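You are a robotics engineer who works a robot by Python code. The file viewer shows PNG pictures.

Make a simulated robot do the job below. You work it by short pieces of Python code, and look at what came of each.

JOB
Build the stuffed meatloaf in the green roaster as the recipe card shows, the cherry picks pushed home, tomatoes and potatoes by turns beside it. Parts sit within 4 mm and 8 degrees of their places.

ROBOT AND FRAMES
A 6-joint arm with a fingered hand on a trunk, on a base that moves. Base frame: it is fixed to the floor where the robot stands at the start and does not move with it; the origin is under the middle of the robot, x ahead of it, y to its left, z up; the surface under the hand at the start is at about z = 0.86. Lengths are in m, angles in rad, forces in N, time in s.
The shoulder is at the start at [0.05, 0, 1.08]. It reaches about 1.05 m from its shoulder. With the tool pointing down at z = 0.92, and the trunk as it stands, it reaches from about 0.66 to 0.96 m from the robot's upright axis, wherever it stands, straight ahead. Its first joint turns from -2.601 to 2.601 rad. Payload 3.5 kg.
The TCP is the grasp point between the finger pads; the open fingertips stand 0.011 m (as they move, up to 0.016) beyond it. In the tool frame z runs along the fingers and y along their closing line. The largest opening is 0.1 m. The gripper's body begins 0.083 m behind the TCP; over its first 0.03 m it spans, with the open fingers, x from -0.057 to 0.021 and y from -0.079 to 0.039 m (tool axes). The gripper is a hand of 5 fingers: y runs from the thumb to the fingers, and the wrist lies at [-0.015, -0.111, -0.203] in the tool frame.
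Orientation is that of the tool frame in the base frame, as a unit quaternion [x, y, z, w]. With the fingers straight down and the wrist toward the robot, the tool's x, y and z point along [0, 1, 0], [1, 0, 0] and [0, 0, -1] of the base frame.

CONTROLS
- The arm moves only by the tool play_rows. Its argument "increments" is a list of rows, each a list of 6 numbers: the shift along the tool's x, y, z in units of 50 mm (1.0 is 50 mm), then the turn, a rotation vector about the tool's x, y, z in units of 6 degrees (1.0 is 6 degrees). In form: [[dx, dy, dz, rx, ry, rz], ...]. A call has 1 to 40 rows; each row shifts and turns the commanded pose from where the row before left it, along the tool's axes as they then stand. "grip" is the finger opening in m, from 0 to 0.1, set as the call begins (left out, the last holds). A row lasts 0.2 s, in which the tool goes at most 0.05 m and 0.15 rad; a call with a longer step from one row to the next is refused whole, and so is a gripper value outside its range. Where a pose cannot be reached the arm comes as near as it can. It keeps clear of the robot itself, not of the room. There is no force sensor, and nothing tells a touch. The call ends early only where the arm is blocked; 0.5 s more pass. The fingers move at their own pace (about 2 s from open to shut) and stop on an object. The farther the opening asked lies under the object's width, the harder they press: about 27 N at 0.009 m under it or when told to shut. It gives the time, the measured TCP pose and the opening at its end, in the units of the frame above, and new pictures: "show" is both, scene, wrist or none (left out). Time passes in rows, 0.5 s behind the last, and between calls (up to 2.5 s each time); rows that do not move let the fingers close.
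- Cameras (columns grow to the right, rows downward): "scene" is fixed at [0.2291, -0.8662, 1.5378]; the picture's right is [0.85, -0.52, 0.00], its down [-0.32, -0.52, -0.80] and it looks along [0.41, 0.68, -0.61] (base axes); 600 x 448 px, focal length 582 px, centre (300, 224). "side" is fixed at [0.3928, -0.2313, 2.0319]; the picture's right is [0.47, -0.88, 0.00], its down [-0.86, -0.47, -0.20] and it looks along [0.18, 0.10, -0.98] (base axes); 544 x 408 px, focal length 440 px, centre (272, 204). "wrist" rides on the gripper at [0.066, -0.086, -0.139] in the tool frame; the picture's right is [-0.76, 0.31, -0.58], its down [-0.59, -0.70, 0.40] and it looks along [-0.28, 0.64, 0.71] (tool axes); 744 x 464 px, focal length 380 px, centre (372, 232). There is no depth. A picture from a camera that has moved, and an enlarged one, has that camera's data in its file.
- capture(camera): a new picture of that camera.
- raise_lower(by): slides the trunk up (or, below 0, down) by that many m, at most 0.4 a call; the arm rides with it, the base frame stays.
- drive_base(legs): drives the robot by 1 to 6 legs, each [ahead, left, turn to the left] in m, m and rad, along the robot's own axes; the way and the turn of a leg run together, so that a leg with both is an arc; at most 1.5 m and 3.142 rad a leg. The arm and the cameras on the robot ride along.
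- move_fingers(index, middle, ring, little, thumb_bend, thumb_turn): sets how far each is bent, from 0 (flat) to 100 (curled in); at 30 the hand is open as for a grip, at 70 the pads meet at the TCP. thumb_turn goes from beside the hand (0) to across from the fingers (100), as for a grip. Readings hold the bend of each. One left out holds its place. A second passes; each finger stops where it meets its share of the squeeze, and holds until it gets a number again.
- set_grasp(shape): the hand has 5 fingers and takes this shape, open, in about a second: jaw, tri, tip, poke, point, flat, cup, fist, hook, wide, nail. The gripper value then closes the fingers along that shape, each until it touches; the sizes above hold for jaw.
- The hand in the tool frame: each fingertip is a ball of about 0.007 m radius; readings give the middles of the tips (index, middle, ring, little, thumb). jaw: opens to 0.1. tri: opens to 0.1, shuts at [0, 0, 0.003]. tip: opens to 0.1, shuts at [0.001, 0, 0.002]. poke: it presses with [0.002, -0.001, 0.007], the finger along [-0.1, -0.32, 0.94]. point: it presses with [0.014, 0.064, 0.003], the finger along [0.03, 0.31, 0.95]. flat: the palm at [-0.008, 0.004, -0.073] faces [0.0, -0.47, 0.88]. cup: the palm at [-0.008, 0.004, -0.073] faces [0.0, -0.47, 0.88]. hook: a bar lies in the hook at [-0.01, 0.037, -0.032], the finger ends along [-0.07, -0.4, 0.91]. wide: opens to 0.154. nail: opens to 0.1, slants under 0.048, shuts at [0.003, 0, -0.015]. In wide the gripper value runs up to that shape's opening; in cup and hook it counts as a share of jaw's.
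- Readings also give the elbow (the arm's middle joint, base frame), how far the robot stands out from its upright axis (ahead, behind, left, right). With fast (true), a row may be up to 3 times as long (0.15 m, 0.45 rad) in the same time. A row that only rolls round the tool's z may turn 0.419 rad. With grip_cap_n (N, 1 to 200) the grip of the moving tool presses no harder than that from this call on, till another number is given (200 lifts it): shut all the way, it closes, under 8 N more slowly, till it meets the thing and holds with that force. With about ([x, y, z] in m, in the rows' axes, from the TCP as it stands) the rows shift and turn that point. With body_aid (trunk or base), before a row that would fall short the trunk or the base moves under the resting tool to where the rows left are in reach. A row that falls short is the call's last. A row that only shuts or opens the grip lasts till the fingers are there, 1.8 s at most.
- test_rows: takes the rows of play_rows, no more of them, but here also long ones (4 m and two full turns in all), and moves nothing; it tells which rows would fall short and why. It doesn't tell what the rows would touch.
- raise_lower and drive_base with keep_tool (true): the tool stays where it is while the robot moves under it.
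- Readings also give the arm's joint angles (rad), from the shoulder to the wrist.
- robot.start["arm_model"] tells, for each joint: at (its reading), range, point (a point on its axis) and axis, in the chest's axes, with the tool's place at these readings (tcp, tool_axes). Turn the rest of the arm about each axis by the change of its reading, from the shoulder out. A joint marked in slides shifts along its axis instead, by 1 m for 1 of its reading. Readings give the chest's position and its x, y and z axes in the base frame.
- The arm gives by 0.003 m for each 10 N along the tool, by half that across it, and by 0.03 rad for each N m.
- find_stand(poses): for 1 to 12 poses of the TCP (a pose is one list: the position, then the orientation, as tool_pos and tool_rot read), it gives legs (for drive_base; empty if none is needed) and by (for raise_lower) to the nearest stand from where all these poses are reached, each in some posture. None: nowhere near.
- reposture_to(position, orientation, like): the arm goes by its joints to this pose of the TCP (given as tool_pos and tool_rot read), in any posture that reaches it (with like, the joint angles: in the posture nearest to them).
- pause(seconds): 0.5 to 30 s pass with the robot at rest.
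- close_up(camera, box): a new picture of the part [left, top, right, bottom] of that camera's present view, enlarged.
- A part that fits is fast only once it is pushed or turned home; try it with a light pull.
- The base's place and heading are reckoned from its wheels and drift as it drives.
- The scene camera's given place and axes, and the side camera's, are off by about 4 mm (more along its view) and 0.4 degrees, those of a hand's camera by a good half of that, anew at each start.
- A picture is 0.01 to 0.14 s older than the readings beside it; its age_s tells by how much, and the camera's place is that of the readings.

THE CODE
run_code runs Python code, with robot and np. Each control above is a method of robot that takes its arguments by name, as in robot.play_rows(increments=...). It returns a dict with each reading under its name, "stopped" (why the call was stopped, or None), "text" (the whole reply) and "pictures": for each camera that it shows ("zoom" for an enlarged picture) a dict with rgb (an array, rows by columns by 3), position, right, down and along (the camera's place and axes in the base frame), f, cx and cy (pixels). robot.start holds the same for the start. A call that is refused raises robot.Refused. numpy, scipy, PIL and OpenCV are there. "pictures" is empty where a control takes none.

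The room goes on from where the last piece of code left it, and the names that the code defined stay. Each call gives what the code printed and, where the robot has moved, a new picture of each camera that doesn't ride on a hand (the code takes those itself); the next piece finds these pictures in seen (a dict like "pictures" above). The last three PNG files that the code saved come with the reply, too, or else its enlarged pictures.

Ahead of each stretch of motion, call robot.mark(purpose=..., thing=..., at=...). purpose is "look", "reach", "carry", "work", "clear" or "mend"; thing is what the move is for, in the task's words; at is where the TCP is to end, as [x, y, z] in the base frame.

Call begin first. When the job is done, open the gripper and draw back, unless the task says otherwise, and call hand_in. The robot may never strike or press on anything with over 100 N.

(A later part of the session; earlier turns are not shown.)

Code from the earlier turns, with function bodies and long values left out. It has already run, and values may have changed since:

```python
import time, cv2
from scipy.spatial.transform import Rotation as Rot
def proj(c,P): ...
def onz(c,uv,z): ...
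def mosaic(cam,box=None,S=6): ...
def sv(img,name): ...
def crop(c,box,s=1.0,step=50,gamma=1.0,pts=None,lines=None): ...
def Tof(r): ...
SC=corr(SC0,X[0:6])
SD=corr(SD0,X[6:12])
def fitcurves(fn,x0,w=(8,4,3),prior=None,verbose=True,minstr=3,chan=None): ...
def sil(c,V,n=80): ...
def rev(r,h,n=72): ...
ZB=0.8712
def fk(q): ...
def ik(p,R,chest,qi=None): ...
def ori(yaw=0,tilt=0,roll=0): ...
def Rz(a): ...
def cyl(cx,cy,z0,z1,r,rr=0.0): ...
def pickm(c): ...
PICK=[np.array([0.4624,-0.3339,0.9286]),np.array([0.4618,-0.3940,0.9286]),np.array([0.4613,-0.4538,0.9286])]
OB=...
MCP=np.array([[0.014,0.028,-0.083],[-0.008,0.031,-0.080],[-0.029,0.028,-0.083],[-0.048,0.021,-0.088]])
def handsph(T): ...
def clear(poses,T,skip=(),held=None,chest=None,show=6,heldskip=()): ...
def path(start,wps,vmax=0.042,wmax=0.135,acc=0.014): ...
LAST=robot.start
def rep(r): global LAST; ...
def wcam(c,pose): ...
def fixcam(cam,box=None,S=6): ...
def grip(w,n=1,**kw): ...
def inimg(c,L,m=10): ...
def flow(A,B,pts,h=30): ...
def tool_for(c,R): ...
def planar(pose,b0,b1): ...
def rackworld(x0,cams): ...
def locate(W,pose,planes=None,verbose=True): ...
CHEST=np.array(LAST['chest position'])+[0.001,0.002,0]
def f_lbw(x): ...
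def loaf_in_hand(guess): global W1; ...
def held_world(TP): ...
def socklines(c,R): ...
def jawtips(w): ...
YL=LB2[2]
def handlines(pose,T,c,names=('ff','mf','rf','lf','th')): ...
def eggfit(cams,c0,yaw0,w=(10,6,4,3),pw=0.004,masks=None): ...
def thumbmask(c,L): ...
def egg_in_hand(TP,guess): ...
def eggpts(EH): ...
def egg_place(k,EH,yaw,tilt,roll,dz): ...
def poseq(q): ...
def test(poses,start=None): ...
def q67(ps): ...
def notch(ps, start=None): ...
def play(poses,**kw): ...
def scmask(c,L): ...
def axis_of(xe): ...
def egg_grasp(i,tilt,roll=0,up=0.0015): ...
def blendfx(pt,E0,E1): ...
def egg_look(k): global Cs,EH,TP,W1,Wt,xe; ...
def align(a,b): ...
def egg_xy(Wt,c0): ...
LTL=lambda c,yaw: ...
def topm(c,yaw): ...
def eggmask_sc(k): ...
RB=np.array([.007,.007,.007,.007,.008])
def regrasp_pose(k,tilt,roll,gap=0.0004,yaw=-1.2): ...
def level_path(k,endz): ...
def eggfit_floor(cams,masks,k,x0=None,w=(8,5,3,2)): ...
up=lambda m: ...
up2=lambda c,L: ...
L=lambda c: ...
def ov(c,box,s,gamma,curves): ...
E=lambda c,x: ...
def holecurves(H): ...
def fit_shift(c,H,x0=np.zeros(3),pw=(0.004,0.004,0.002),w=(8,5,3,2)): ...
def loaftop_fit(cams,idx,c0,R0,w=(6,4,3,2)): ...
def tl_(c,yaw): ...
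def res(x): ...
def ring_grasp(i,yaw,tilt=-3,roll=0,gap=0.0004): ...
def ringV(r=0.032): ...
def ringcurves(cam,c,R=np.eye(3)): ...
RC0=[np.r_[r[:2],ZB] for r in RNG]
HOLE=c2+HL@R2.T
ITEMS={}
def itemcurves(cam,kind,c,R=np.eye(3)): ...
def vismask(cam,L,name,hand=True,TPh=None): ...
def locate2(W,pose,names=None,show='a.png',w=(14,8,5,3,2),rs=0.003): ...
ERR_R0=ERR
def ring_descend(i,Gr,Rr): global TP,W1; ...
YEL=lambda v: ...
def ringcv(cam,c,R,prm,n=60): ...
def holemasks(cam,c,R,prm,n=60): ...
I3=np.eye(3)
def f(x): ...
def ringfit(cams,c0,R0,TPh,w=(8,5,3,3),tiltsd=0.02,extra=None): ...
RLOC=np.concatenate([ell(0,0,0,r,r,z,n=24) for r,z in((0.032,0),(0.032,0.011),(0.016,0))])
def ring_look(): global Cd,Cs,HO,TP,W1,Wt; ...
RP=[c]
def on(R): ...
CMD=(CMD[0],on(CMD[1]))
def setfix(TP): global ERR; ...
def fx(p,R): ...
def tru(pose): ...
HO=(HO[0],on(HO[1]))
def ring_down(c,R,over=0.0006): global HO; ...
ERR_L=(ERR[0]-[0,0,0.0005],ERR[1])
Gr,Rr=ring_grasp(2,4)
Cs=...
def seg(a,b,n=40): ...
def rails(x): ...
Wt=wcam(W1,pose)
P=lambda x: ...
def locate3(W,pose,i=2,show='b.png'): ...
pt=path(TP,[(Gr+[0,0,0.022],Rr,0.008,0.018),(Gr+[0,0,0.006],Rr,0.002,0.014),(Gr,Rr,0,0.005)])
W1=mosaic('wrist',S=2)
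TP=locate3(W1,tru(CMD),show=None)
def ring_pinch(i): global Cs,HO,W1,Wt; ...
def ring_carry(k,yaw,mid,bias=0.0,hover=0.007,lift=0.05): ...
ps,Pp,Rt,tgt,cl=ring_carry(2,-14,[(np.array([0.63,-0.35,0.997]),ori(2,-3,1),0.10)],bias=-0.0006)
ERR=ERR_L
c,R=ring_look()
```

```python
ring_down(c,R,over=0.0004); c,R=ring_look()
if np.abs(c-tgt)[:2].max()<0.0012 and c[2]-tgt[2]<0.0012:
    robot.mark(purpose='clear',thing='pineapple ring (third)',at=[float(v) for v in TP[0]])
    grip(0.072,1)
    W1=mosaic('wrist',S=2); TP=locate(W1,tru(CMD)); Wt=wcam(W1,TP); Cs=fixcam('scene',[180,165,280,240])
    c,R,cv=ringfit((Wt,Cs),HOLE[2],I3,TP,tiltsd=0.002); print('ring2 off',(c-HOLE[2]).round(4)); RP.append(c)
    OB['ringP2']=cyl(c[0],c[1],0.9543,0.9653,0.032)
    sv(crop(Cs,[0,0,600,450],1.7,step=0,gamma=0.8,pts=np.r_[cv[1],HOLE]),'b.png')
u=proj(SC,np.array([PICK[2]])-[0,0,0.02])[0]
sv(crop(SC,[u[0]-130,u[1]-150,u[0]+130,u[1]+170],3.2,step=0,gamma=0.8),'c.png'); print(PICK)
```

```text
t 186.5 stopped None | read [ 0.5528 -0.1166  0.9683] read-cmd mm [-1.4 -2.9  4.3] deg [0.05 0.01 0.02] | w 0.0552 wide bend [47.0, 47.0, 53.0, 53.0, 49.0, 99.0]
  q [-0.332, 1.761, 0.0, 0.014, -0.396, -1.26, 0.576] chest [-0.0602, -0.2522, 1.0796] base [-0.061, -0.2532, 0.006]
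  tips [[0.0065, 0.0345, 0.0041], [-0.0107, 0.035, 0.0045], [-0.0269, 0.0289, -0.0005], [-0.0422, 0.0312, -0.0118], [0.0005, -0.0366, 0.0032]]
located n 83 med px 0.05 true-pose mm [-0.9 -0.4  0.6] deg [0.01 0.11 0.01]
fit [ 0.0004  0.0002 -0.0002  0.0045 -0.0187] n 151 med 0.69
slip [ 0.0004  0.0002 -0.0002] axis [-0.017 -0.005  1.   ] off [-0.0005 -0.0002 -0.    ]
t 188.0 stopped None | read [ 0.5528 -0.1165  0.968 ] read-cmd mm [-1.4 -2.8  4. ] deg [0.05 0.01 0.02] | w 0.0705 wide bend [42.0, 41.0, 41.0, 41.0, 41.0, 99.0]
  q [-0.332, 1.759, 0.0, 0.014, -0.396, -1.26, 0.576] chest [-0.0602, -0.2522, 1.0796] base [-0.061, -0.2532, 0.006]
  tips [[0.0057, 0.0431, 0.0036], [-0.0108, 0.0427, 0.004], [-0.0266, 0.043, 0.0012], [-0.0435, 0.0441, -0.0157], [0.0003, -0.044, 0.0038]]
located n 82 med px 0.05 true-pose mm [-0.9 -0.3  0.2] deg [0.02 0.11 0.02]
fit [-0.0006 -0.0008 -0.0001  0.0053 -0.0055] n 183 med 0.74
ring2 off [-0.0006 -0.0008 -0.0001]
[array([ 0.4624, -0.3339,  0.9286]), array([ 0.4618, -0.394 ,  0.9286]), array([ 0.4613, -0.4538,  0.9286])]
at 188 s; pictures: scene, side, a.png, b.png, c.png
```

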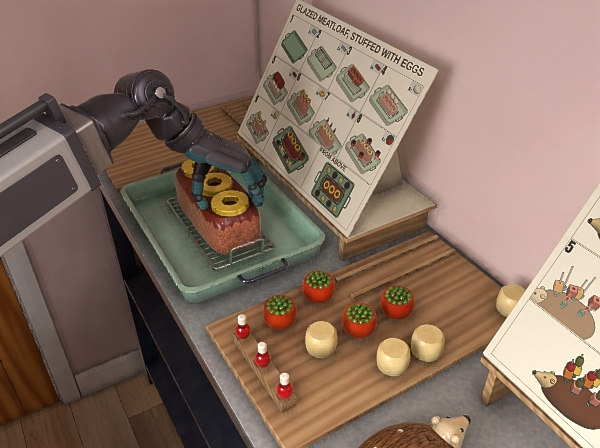

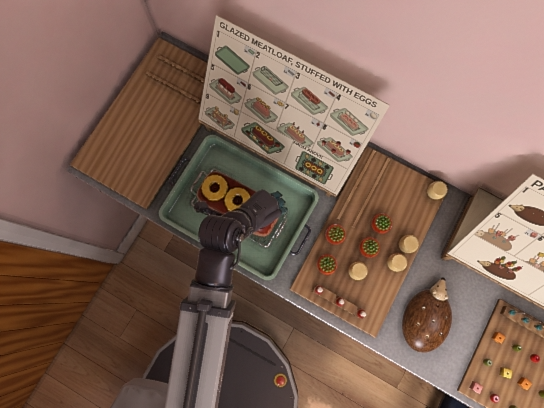

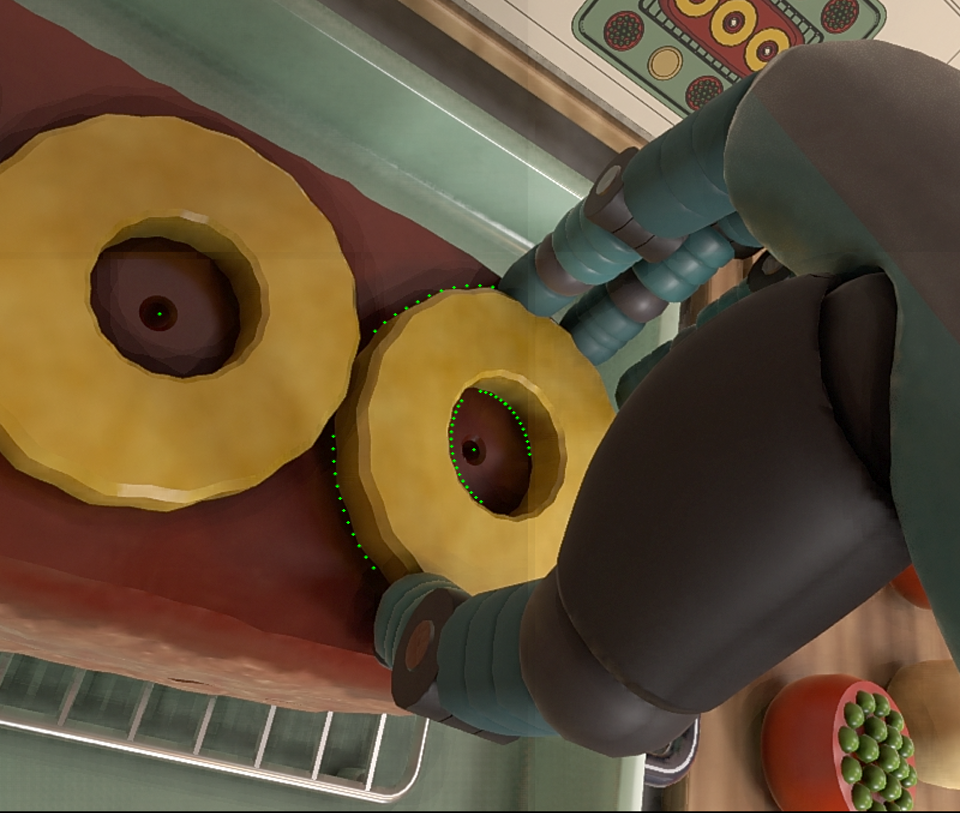

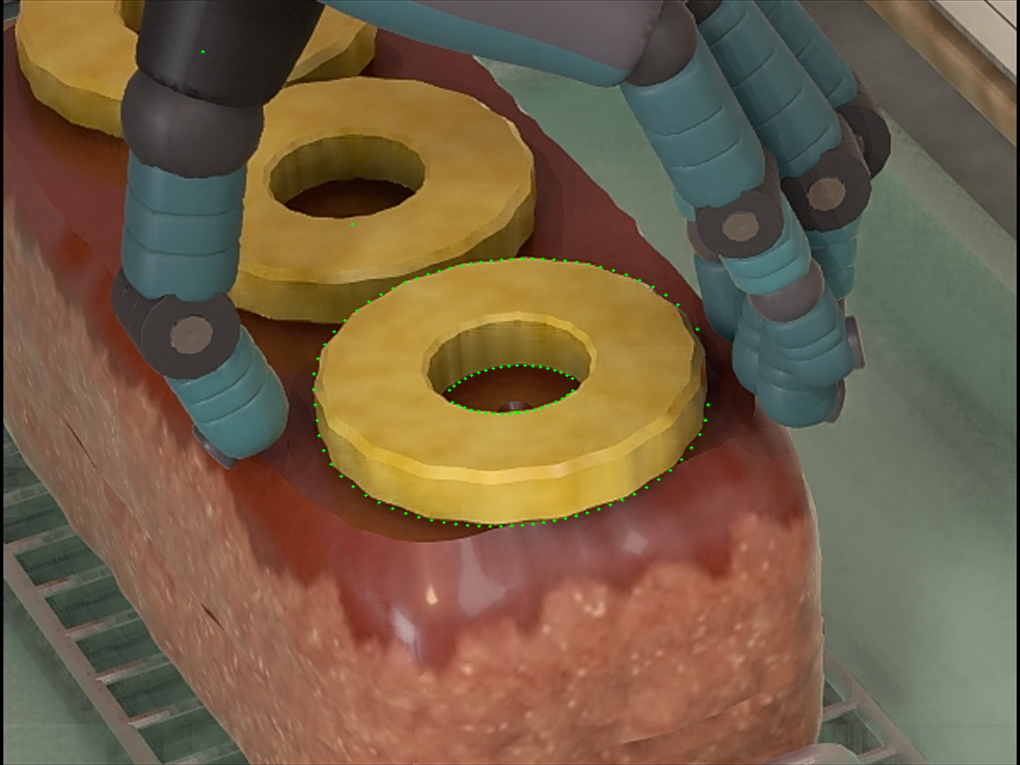

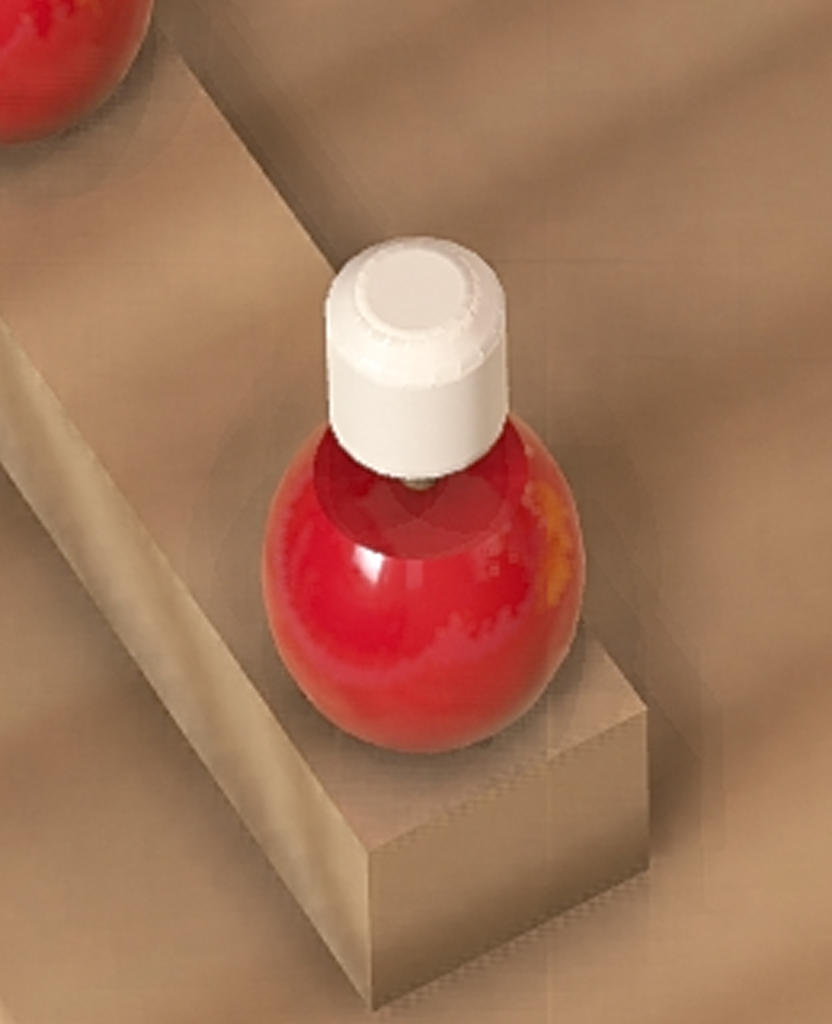

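```python
setfix(TP); ERR_L=ERR
def P7(p,R): return [float(v) for v in np.r_[p,Rot.from_matrix(R).as_quat()]]
poses=[P7(PICK[i]-[0,0,0.004],ori(10,-2,0)) for i in range(3)]+[P7(HOLE[k]+[0,0,0.036],ori(0,-2,0)) for k in range(3)]
r=robot.find_stand(poses=poses); print(r['text'])
for back in(0.10,0.115,0.13):
    ch=CHEST-[back,0,0]
    print(back,[ik(PICK[i]-[0,0,0.004],ori(y,-2,0),ch)[[3,5,6]].round(3).tolist() for i,y in((0,0),(0,12),(1,5),(2,0))], ik(np.array([0.48,-0.235,0.99]),ori(5,-2,0),ch)[3].round(3))
print(LAST['text'])
sv(cv2.resize(seen['side']['rgb'] if isinstance(seen['side'],dict) else seen['side'],None,fx=2,fy=2),'c.png')
for uv in[(0,407),(140,407),(272,407),(400,407),(543,407)]: print(uv,onz(SD,np.array(uv)*SD['f']/440,0.0).round(2))
```

```text
legs: [[-0.075, 0.075, 0.0]]
by: -0.1
0.1 [[-0.009, -1.032, -0.231], [-0.0, -1.078, -0.518], [0.01, -1.069, -0.489], [0.027, -1.068, -0.498]] 0.011
0.115 [[0.006, -1.028, -0.224], [0.014, -1.073, -0.511], [0.024, -1.064, -0.479], [0.04, -1.062, -0.486]] 0.026
0.13 [[0.02, -1.025, -0.218], [0.029, -1.068, -0.504], [0.038, -1.059, -0.469], [0.054, -1.057, -0.474]] 0.041
t: 188.0
tool_pos: [0.5528, -0.1165, 0.968]
tool_rot: [0.786, 0.618, -0.033, 0.017]
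grip_width: 0.0705
shape: wide
bend: [42.0, 41.0, 41.0, 41.0, 41.0, 99.0]
fingertips: [[0.0057, 0.0431, 0.0036], [-0.0108, 0.0427, 0.004], [-0.0266, 0.043, 0.0012], [-0.0435, 0.0441, -0.0157], [0.0003, -0.044, 0.0038]]
joint angles: [-0.332, 1.759, 0.0, 0.014, -0.396, -1.26, 0.576]
elbow: [0.3572, -0.1226, 1.1536]
joints allow a turn about the tool's z of: [1.396, -1.396]
trunk travel left (down, up): [-0.575, 0.135]
robot x, y, heading: [-0.061, -0.2532, 0.006]
stands out: [0.679, 0.335, 0.313, 0.316]
chest position: [-0.0602, -0.2522, 1.0796]
chest axes: [[1.0, 0.0056, 0.0008], [-0.0056, 1.0, -0.001], [-0.0008, 0.001, 1.0]]
(0, 407) [-0.57  0.56  0.  ]
(140, 407) [-0.29  0.04  0.  ]
(272, 407) [-0.02 -0.46  0.  ]
(400, 407) [ 0.25 -0.95  0.  ]
(543, 407) [ 0.54 -1.49  0.  ]
at 188 s; pictures: scene, side, c.png
```

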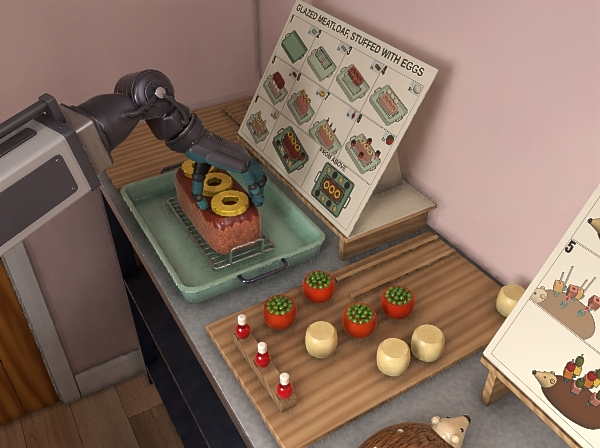

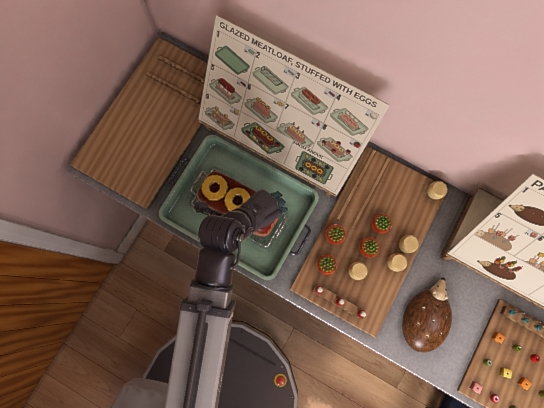

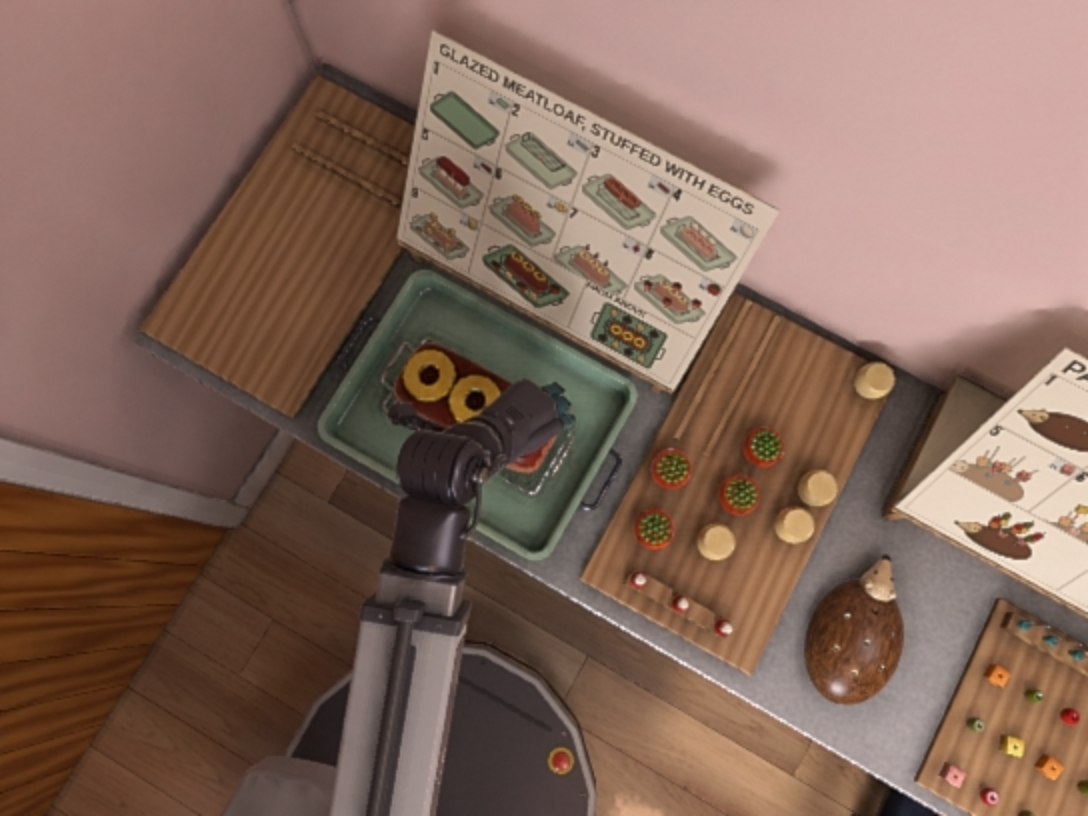

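```python
end=(np.array([0.580,-0.449,0.985]),ori(0,-2,0))
wps=[(TP[0]+[0.002,-0.003,0.032],TP[1],0.02),(np.array([0.582,-0.27,0.995]),ori(-6,-2,0),0.08),(end[0],end[1],0)]
pt=path(TP,wps); ps=blendfx(pt,ERR,ERR_R0); cl=clear(pt[1:],jawtips(0.072),show=4); print(cl,test(ps),q67(ps)[:,3].min())
print(clear([(end[0]-[d,0,0],end[1]) for d in np.linspace(0,0.125,6)],jawtips(0.1),show=4))
robot.mark(purpose='reach',thing='cherry pick (first)',at=[float(v) for v in PICK[2]-[0,0,0.004]])
play(ps); ERR=ERR_R0
r=robot.set_grasp(shape='tri'); rep(r)
before=(Tof(LAST),LAST['robot x, y, heading'],LAST['joint angles'])
r=robot.drive_base(legs=[[-0.115,0,0]]); print(r['text'])
```

```text
ringP2 18.8 (th@0); loafTP 27.7 (mf@0); ringP1 42.0 (th@0); eggP2 60.4 (th@0) ([], 'every row is in reach') 0.009403967826893147
pick2 46.2 (th@2); pot1 65.3 (mf@1); pick1 65.7 (th@2); tom2 69.1 (ff@1)
t 190.8 stopped None | read [ 0.5813 -0.4535  0.9867] read-cmd mm [-1.8 -5.   2.1] deg [ 0.44  0.12 -0.02] | w 0.0704 wide bend [42.0, 41.0, 41.0, 41.0, 41.0, 99.0]
  q [0.415, 1.777, 0.0, 0.056, 0.239, -1.178, -0.443] chest [-0.0611, -0.2533, 1.0791] base [-0.061, -0.2532, 0.006]
  tips [[0.0057, 0.0431, 0.0036], [-0.0108, 0.0427, 0.004], [-0.0266, 0.043, 0.0012], [-0.0435, 0.0441, -0.0157], [0.0003, -0.044, 0.0038]]
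t 191.7 stopped None | read [ 0.5814 -0.4538  0.9871] read-cmd mm [-1.7 -5.3  2.5] deg [ 0.52  0.04 -0.02] | w 0.0996 tri bend [30.0, 30.0, 92.0, 91.0, 30.0, 98.0]
  q [0.415, 1.778, 0.0, 0.056, 0.237, -1.18, -0.442] chest [-0.0611, -0.2534, 1.0791] base [-0.061, -0.2532, 0.006]
  tips [[0.0078, 0.0545, 0.0002], [-0.0087, 0.0569, 0.0038], [-0.0238, -0.0162, -0.039], [-0.035, -0.014, -0.0417], [0.0001, -0.0577, 0.0032]]
t: 193.2
tool_pos: [0.467, -0.4559, 0.9882]
tool_rot: [0.708, 0.706, -0.012, 0.012]
grip_width: 0.0997
shape: tri
bend: [30.0, 30.0, 94.0, 95.0, 28.0, 98.0]
fingertips: [[0.0078, 0.0545, 0.0002], [-0.0087, 0.0569, 0.0038], [-0.0244, -0.0168, -0.0409], [-0.034, -0.0153, -0.0482], [0.0001, -0.0577, 0.0032]]
joint angles: [0.414, 1.778, 0.0, 0.056, 0.236, -1.175, -0.442]
elbow: [0.2677, -0.4229, 1.1686]
trunk travel left (down, up): [-0.575, 0.135]
robot x, y, heading: [-0.1747, -0.2512, 0.003]
stands out: [0.71, 0.331, 0.312, 0.317]
chest position: [-0.175, -0.2538, 1.0796]
chest axes: [[1.0, 0.0037, 0.001], [-0.0037, 1.0, -0.0002], [-0.001, 0.0002, 1.0]]
at 193 s; pictures: scene, side
```

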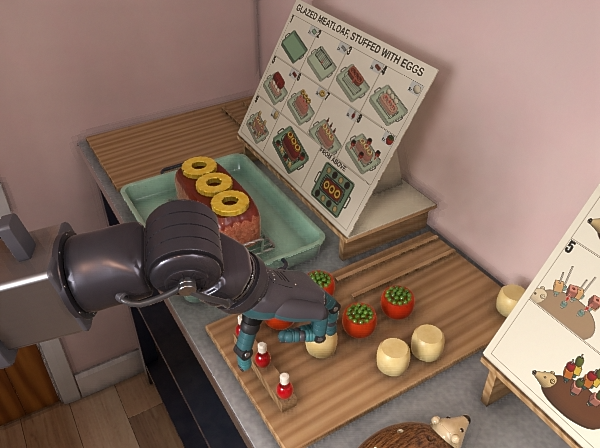

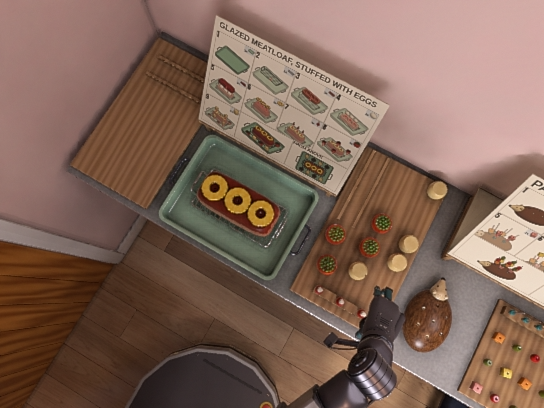

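```python
LAST=r
dpsi=-0.002; b0=np.array([-0.061,-0.2533,0]); b1=np.array([-0.175,-0.2536,0])
CMD=(b1+Rz(dpsi)@(CMD[0]-b0),on(Rz(dpsi)@CMD[1])); CHEST_OLD=CHEST.copy(); CHEST=CHEST+(b1-b0)
print(CMD[0],(Tof(LAST)[0]-CMD[0])*1000)
W1=mosaic('wrist',S=2); TP=locate2(W1,tru(CMD)); print(TP[0])
Cd=fixcam('side',[180,160,300,250]); Cs=fixcam('scene',[150,130,290,270])
for k in range(3):
    OB.pop('ringP%d'%k,None)
RP=[]
for k in range(3):
    c,R,cv=ringfit((Cd,),HOLE[k],I3,None,tiltsd=0.0005); c=onz(Cd,proj(Cd,(c+[0,0,0.0055])[None])[0],0.9598); c[2]=0.9543; RP.append(c); print(k,(c-HOLE[k]).round(4))
for k in range(3): OB['ringP%d'%k]=cyl(RP[k][0],RP[k][1],0.9543,0.9653,0.032)
sv(crop(Cd,[120,90,600,430],2.2,step=0,gamma=0.75,lines=holecurves(HOLE)),'c.png')
```

```text
[ 0.46869641 -0.45006538  0.98460269] [-1.6964062  -5.83462449  3.59731092]
fit [ 0.002  -0.0026  0.0005  0.0095 -0.0027 -0.0021] n 466 med 0.27
used ['pot0', 'pot1', 'pot2', 'pot3', 'tom0', 'tom1', 'tom2', 'tom3'] true-pose mm [ 2.  -2.6  0.5] deg [ 0.55 -0.15 -0.12]
[ 0.46757016 -0.45319356  0.98552081]
fit [-0.0023 -0.0027  0.0123 -0.      0.    ] n 121 med 0.5
0 [-0.0003  0.0002 -0.0001]
fit [-0.0022 -0.0025  0.0133 -0.      0.    ] n 121 med 0.5
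1 [-0.0001 -0.0002 -0.    ]
fit [-0.0028 -0.0023  0.0131 -0.      0.    ] n 116 med 0.47
2 [-0.0008 -0.0009  0.    ]
at 193 s; pictures: a.png, c.png
```

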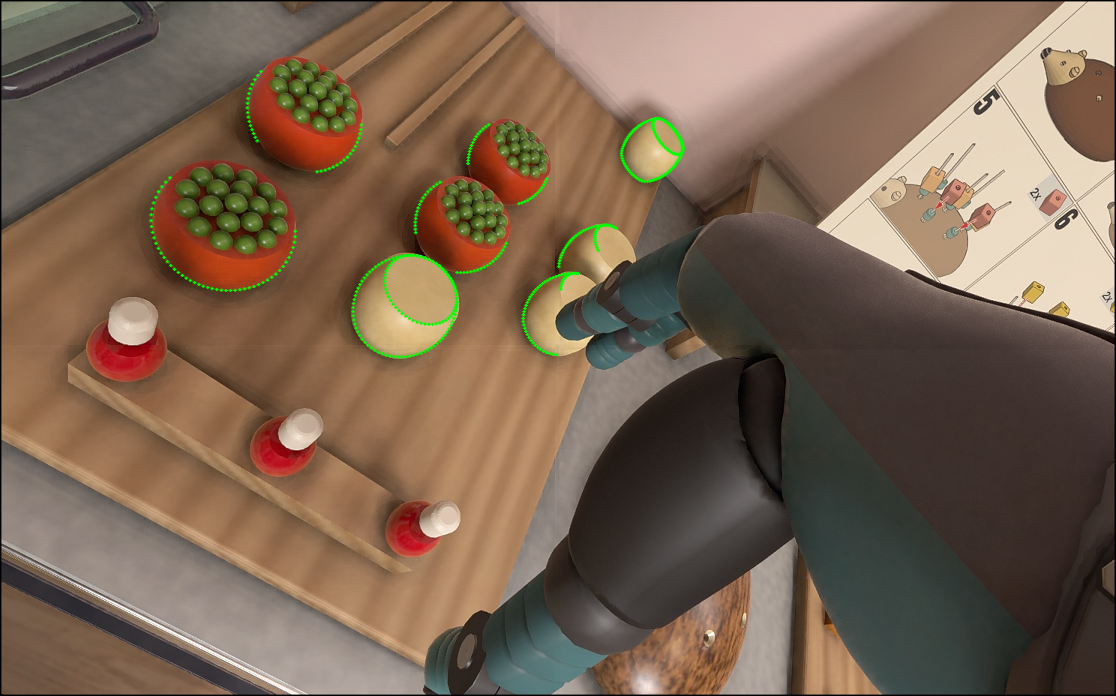

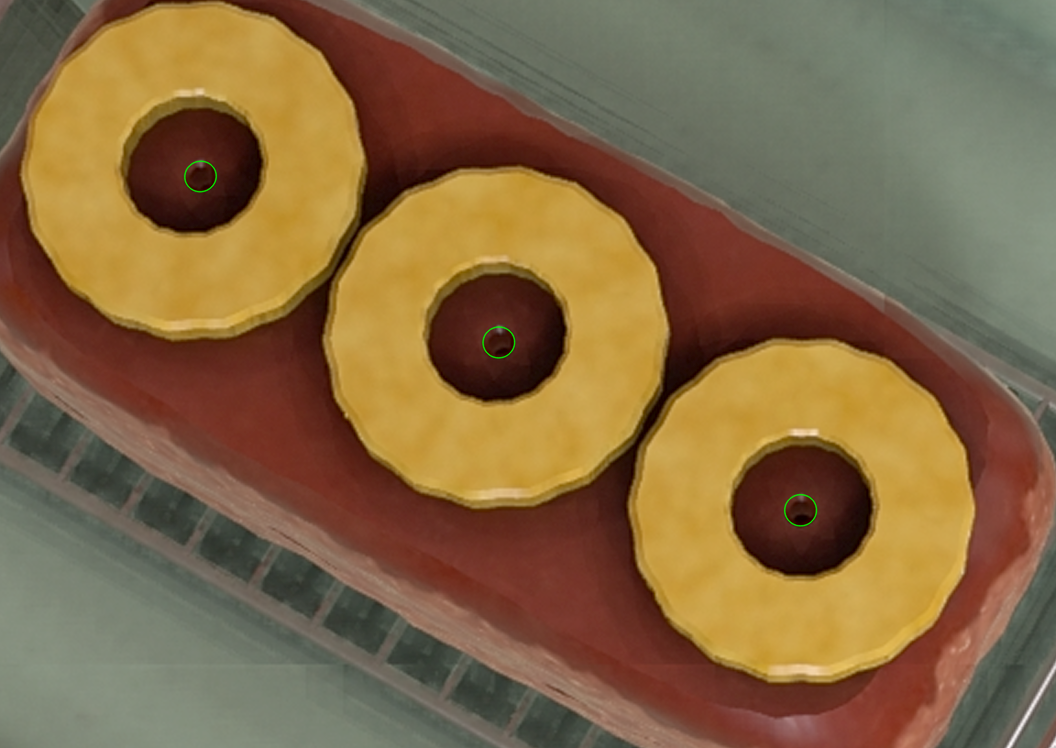

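```python
Wt=wcam(W1,TP); setfix(TP); ERR_P=ERR
def capV(prm): r,h,ch=prm[:3]; return rev([r,r,r-ch],[-h,-ch,0],n=48)
def cherV(prm):
    zc,H,rm,re=prm[3:7]; s=np.linspace(-1,1,21); return rev(np.sqrt(rm**2-(rm**2-re**2)*s*s),zc+s*H/2,n=48)
PPRM=np.array([0.006,0.013,0.002,-0.029,0.022,0.011,0.007])
def pickcv(cam,c,R,prm): return [sil(cam,c+capV(prm)@R.T,n=48),sil(cam,c+cherV(prm)@R.T,n=60)]
def pickmask(cam,c,R,prm,TPh=None):
    L=pickcv(cam,c,R,prm); hull=proj(cam,L[0]).astype('float32')
    m=np.array([cv2.pointPolygonTest(hull,(float(u),float(v)),True)<-4 for u,v in proj(cam,L[1])])
    ms=[inimg(cam,L[0]),m&inimg(cam,L[1])]
    if TPh is not None: ms=[a&handvis(cam,l,TPh) for a,l in zip(ms,L)]
    return ms
def trisph(T):
    C,r,nm=handsph_(T); k=np.array([n not in('rf','lf') for n in nm]); C=list(C[k]); r=list(r[k]); nm=[n for n,kk in zip(nm,k) if kk]
    for i,n in((2,'rf'),(3,'lf')):
        K=MCP[i]+np.array([0.003,-0.004,0.045])
        for t in np.linspace(0,1,4): C.append(MCP[i]*(1-t)+K*t); r.append(0.0105); nm.append(n)
        for t in np.linspace(0,1,6)[1:]: C.append(K*(1-t)+T[i]*t+[0,0,0.006*4*t*(1-t)]); r.append(0.009-0.002*t); nm.append(n)
    return np.array(C),np.array(r),nm
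if 'handsph_' not in globals(): handsph_=handsph
def handsph(T): return trisph(T) if T[2][2]<-0.025 else handsph_(T)
def handvis(cam,L,TPh,pad=0.0015):
    d=L-cam['pos']; dist=np.linalg.norm(d,axis=1); d=d/dist[:,None]; ok=np.ones(len(L),bool)
    C,rr,nm=handsph(np.array(LAST['fingertips'])); P=TPh[0]+C@TPh[1].T
    for p_,r_,n_ in zip(P,rr,nm):
        if n_ in('cam','wrist','cuff') and np.linalg.norm(cam['pos']-TPh[0])<0.3: continue
        t=d@(p_-cam['pos']); dd=np.linalg.norm(p_-cam['pos']-t[:,None]*d,axis=1); ok&=~((dd<r_+pad)&(t<dist+0.002))
    return ok
cams=(Wt,SC,SD)
MS={(i,k):pickmask(cam,PICK[i],I3,PPRM) for i in range(3) for k,cam in enumerate(cams)}
def f(x):
    return [(cam,L,m) for i in range(3) for k,cam in enumerate(cams) for L,m in zip(pickcv(cam,PICK[i]+np.r_[x[8+2*i:10+2*i],x[7]],I3,x[:7]),MS[i,k])]
x=fitcurves(f,np.r_[PPRM,np.zeros(7)],w=(7,5,3,2),minstr=2); PPRM=x[:7]; PICK1=[PICK[i]+np.r_[x[8+2*i:10+2*i],x[7]] for i in range(3)]; print(PICK1)
sv(crop(Wt,[80,370,680,780],1.8,step=0,gamma=0.8,pts=np.concatenate([L[m] for i in range(3) for L,m in zip(pickcv(Wt,PICK1[i],I3,PPRM),MS[i,0])])),'a.png')
Cs=fixcam('scene',[200,280,360,420]); C,rr,nm=handsph(np.array(LAST['fingertips']))
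im=crop(Cs,[0,0,960,840],1.1,step=0,gamma=0.8)
for p_,r_,n_ in zip(TP[0]+C@TP[1].T,rr,nm):
    if n_ in('ff','mf','rf','lf','th'):
        q=proj(Cs,p_[None])[0]*1.1; cv2.circle(im,(int(q[0]),int(q[1])),int(r_*Cs['f']/np.linalg.norm(p_-Cs['pos'])*1.1),(0,255,0),1)
sv(im,'b.png')
```

```text
fit [ 0.006   0.0099  0.     -0.0278  0.0193  0.0109  0.0075 -0.0014 -0.     -0.0003 -0.     -0.0002 -0.0001 -0.0004] n 828 med 0.26
[array([ 0.4623777 , -0.33418426,  0.92715861]), array([ 0.4617881 , -0.39422745,  0.92715861]), array([ 0.4612209 , -0.45421201,  0.92715861])]
at 193 s; pictures: a.png, b.png
```

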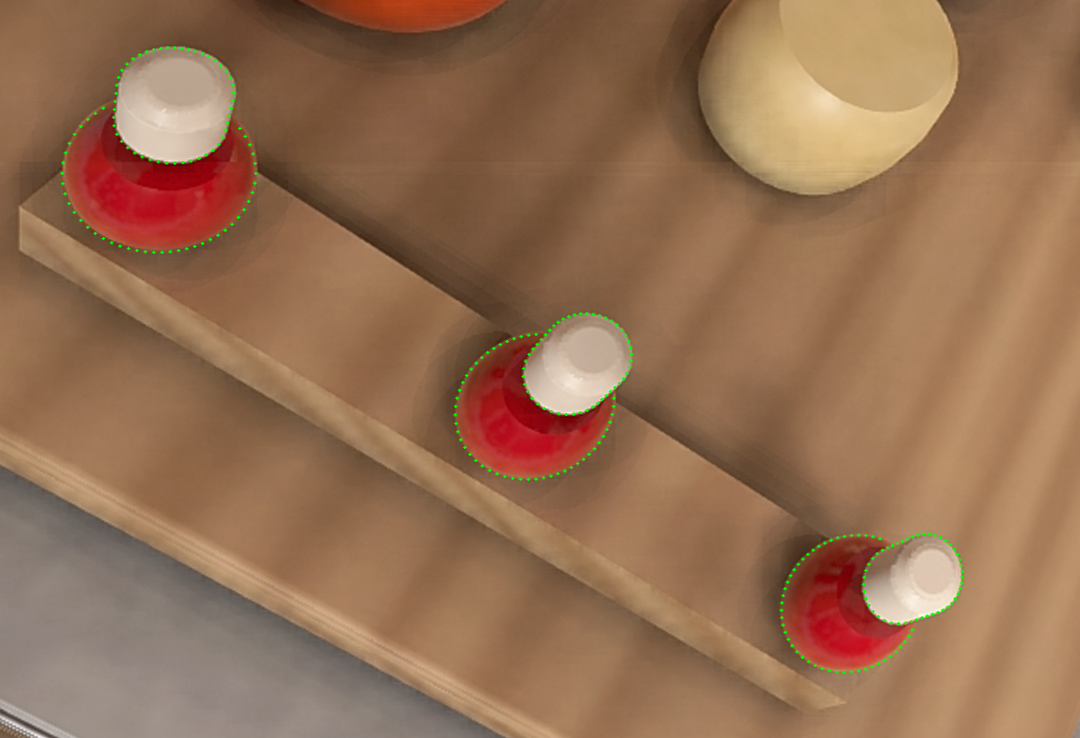

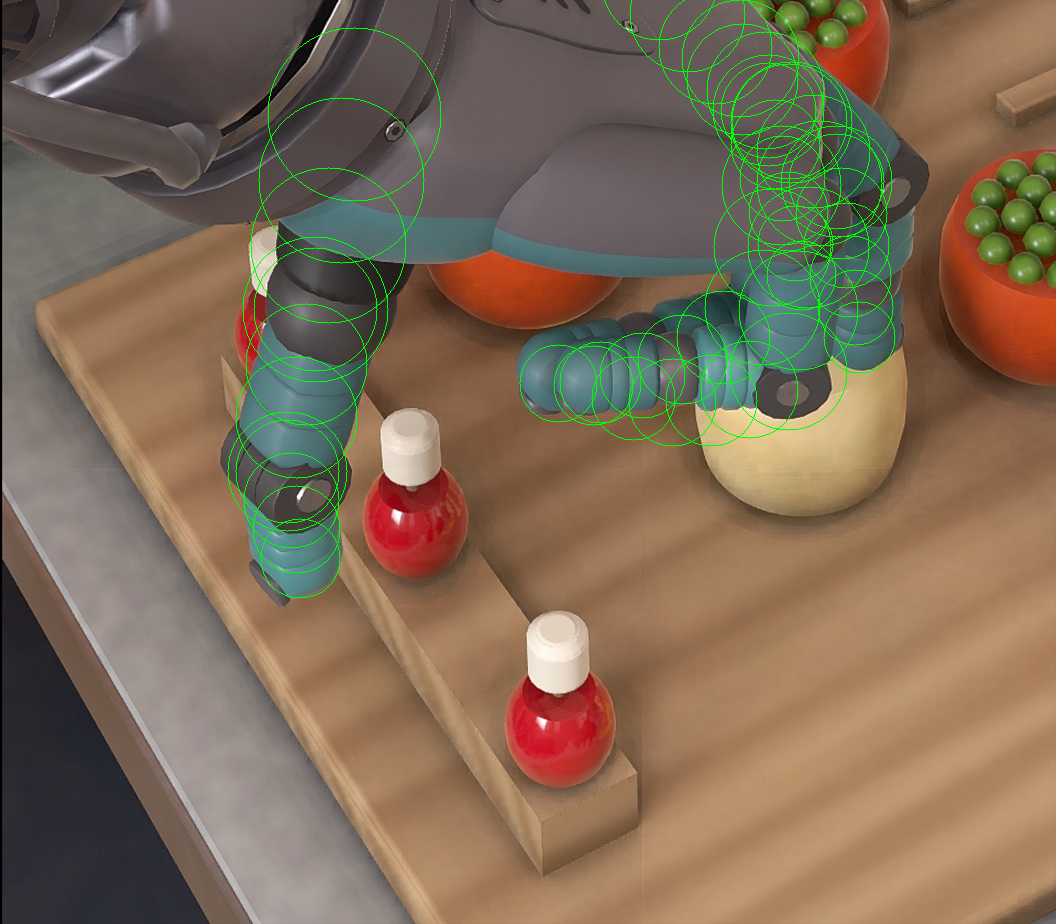

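```python
for i in range(3): OB['pick%d'%i]=pickm(PICK1[i]+[0,0,0.0018])
def pick_grasp(i,yaw,tilt=-1,roll=0):
    R=ori(yaw,tilt,roll); return PICK1[i]-[0,0,0.0038]-R@np.array([-0.0003,0.0008,0.0032]),R
def tritips(w):
    s=w/0.1; T=jawtips(w); T[0,0]=0.0078; T[1,0]=-0.0087; T[2]=[-0.0244,-0.0168,-0.0409]; T[3]=[-0.034,-0.0153,-0.0482]; return T
def pickfit(cams,c0,R0,TPh,w=(7,5,3,2),tiltsd=0.05,pin=None):
    MS=[pickmask(cam,c0,R0,PPRM,TPh) for cam in cams]
    P=lambda x:(c0+x[:3],on(Rot.from_rotvec([x[3],x[4],0]).as_matrix()@R0))
    def f(x):
        c,R=P(x); return [(cam,L,m) for cam,ms in zip(cams,MS) for L,m in zip(pickcv(cam,c,R,PPRM),ms)]
    x=fitcurves(f,np.zeros(5),w=w,prior=lambda x:np.r_[x[:3]/0.003,x[3:]/tiltsd]*0.5,minstr=2); c,R=P(x)
    return c,R,[np.concatenate([L[m] for L,m in zip(pickcv(cam,c,R,PPRM),ms)]) for cam,ms in zip(cams,MS)]
Gp,Rg=pick_grasp(2,0)
pt=path(TP,[(Gp+[0,0,0.035],Rg,0.012,0.016),(Gp+[0,0,0.011],Rg,0,0.010)]); print(len(pt),clear(pt,tritips(0.07),show=3),'|',clear(pt+[(Gp,Rg)],tritips(0.026),show=4))
play([fx(*q) for q in pt],grip=0.026)
ITEMS_P={}
def locate4(W,pose,show='a.png',w=(10,6,4,3,2),rs=0.003):
    p,R=pose; c0=wcam(W,pose); CV=[]
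    for nme,(kind,c) in ITEMS.items():
        if (c0['R']@(c-c0['pos']))[2]<0.06: continue
        for j,L in enumerate(itemcurves(c0,kind,c)):
            m=vismask(c0,L,nme,TPh=pose)
            if kind=='tom': m&=(L[:,2]-c[2]<0.030)&(L[:,2]-c[2]>0.004)
            if m.sum()>8: CV.append((L,m,nme))
    for i in range(3):
        if 'pick%d'%i in OB:
            for L,m in zip(pickcv(c0,PICK1[i],I3,PPRM),pickmask(c0,PICK1[i],I3,PPRM,pose)):
                if m.sum()>5: CV.append((L,m,'pick%d'%i))
    P=lambda x:(p+x[:3],on(Rot.from_rotvec(x[3:]).as_matrix()@R))
    x=fitcurves(lambda x:[(wcam(W,P(x)),L,m) for L,m,_ in CV],np.zeros(6),w=w,prior=lambda x:np.r_[x[:3]/0.003,x[3:]/rs],minstr=2,verbose=False)
    print('used',sorted(set(n for _,_,n in CV)),'true-pose mm',(x[:3]*1000).round(1),'deg',np.degrees(x[3:]).round(2))
    if show: sv(crop(wcam(W,P(x)),[0,0,1488,928],0.75,step=0,gamma=0.8,pts=np.concatenate([L[m] for L,m,_ in CV])),show)
    return P(x)
W1=mosaic('wrist',S=2); TP=locate4(W1,tru(CMD)); print(TP[0]-Gp)
```

```text
5 pick2 29.0 (ff@4); block 46.3 (mf@4); pot0 47.2 (ff@4) | pick2 7.6 (ff@5); block 27.0 (mf@5); pick1 40.6 (ff@5); boardR 43.7 (mf@5)
t 195.3 stopped None | read [ 0.4585 -0.4549  0.9403] read-cmd mm [-3.  -4.2  3.7] deg [ 0.47 -0.2  -0.3 ] | w 0.0265 tri bend [63.0, 62.0, 94.0, 96.0, 60.0, 100.0]
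  q [0.424, 1.689, 0.0, 0.042, 0.26, -1.098, -0.475] chest [-0.1747, -0.2544, 1.0803] base [-0.1743, -0.2512, 0.003]
  tips [[0.0083, 0.0168, 0.0027], [-0.0087, 0.0183, 0.0024], [-0.023, -0.0178, -0.0428], [-0.0331, -0.016, -0.0491], [-0.0001, -0.0191, 0.0024]]
used ['pick0', 'pick1', 'pick2', 'pot0', 'pot1', 'pot2', 'pot3', 'tom0', 'tom1', 'tom2', 'tom3'] true-pose mm [-0.6  1.2 -0.2] deg [-0.17  0.09 -0.2 ]
[-0.00055719  0.00122031  0.01084148]
at 195 s; pictures: scene, side, a.png
```

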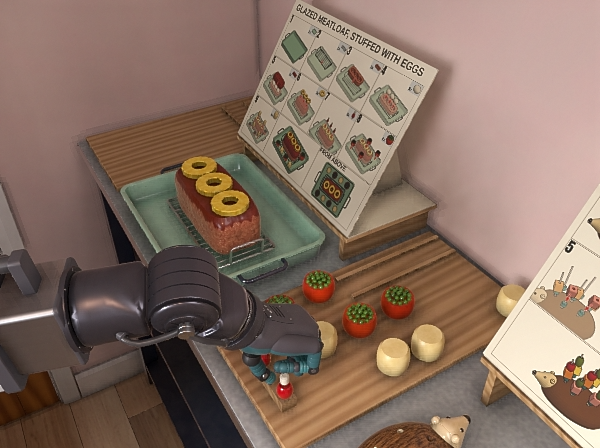

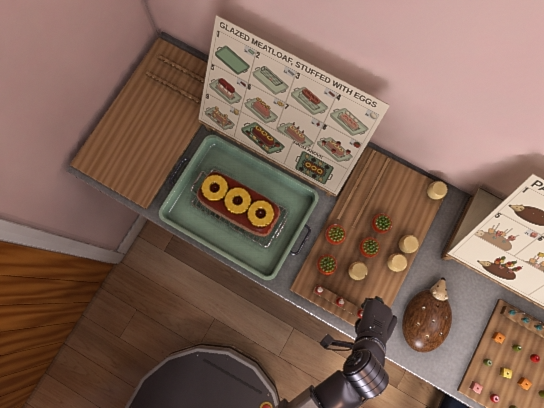

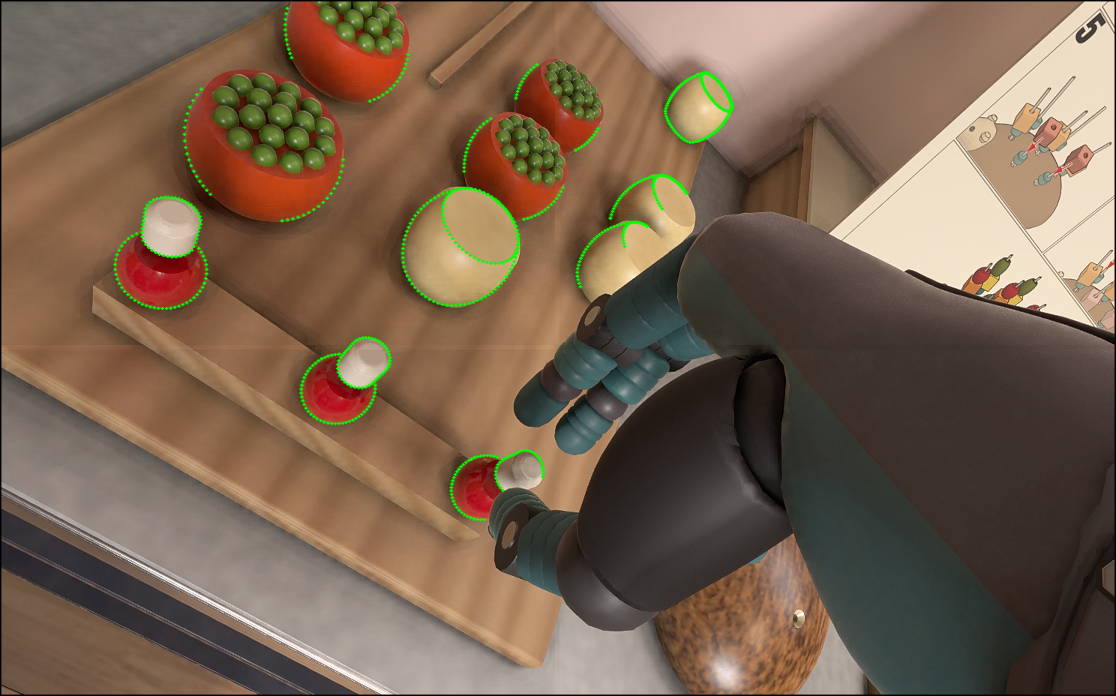

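```python
setfix(TP)
def pick_grasp(i,yaw,tilt=-1,roll=0):
    R=ori(yaw,tilt,roll); return PICK1[i]-[0,0,0.0044]-R@np.array([-0.0002,0.0008,0.0025]),R
Gp,Rg=pick_grasp(2,0)
play([fx(*q) for q in path(TP,[(Gp,Rg,0,0.006)])])
W1=mosaic('wrist',S=2); TP=locate4(W1,tru(CMD),show=None,w=(6,4,3,2)); print('off',TP[0]-Gp)
def pick_view(c0,R0,box=(44,36),wb=[560,480,860,780]):
    global Cs,Wt
    Wt=wcam(W1,TP); u=proj(SC,(c0-[0,0,0.02])[None])[0]*582/SC['f']; Cs=fixcam('scene',[int(u[0])-48,int(u[1])-36,int(u[0])+48,int(u[1])+36])
    c,R,cv=pickfit((Wt,Cs),c0,R0,TP)
    sv(crop(Wt,wb,3,step=0,gamma=0.7,pts=cv[0]),'a.png'); sv(crop(Cs,[130,50,450,390],2.8,step=0,gamma=0.8,pts=cv[1]),'b.png')
    print('pick in tool',(TP[1].T@(c-TP[0])).round(4),'axis in tool',(TP[1].T@R[:,2]).round(3),'world axis',R[:,2].round(3),'moved',(c-c0).round(4))
    return c,R
if np.abs(TP[0]-Gp).max()<0.0016:
    grip(0.0,1,grip_cap_n=10)
    W1=mosaic('wrist',S=2); c,R=pick_view(PICK1[2],I3)
```

```text
t 196.4 stopped None | read [ 0.4595 -0.4569  0.9272] read-cmd mm [-2.6 -4.8  2.7] deg [ 0.22 -0.02  0.15] | w 0.0247 tri bend [60.0, 60.0, 94.0, 96.0, 60.0, 100.0]
  q [0.428, 1.667, 0.0, 0.042, 0.271, -1.079, -0.494] chest [-0.1747, -0.2544, 1.0803] base [-0.1742, -0.2512, 0.003]
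  tips [[0.0081, 0.0203, 0.004], [-0.0094, 0.02, 0.0034], [-0.0234, -0.0171, -0.0412], [-0.0331, -0.016, -0.0491], [0.0007, -0.0208, 0.0031]]
used ['pick0', 'pick1', 'pick2', 'pot0', 'pot1', 'pot2', 'pot3', 'tom0', 'tom1', 'tom2', 'tom3'] true-pose mm [0.5 0.1 0.7] deg [-0.17  0.06  0.32]
off [0.00053938 0.00008676 0.00073843]
t 197.7 stopped None | read [ 0.4596 -0.4571  0.927 ] read-cmd mm [-2.5 -5.   2.5] deg [ 0.22 -0.02  0.15] | w 0.008 tri bend [70.0, 69.0, 94.0, 96.0, 68.0, 100.0]
  q [0.428, 1.667, 0.0, 0.042, 0.271, -1.077, -0.494] chest [-0.1747, -0.2544, 1.0803] base [-0.1743, -0.2512, 0.003]
  tips [[0.009, 0.0096, 0.002], [-0.0089, 0.0083, 0.0048], [-0.0234, -0.0171, -0.0412], [-0.0331, -0.016, -0.0491], [-0.0002, -0.0114, 0.0031]]
fit [ 0.0004  0.0001  0.0002  0.0123 -0.0042] n 94 med 0.23
pick in tool [-0.0003  0.0006 -0.0014] axis in tool [-0.033 -0.005 -0.999] world axis [-0.004 -0.012  1.   ] moved [0.0004 0.0001 0.0002]
at 198 s; pictures: scene, side, a.png, b.png
```

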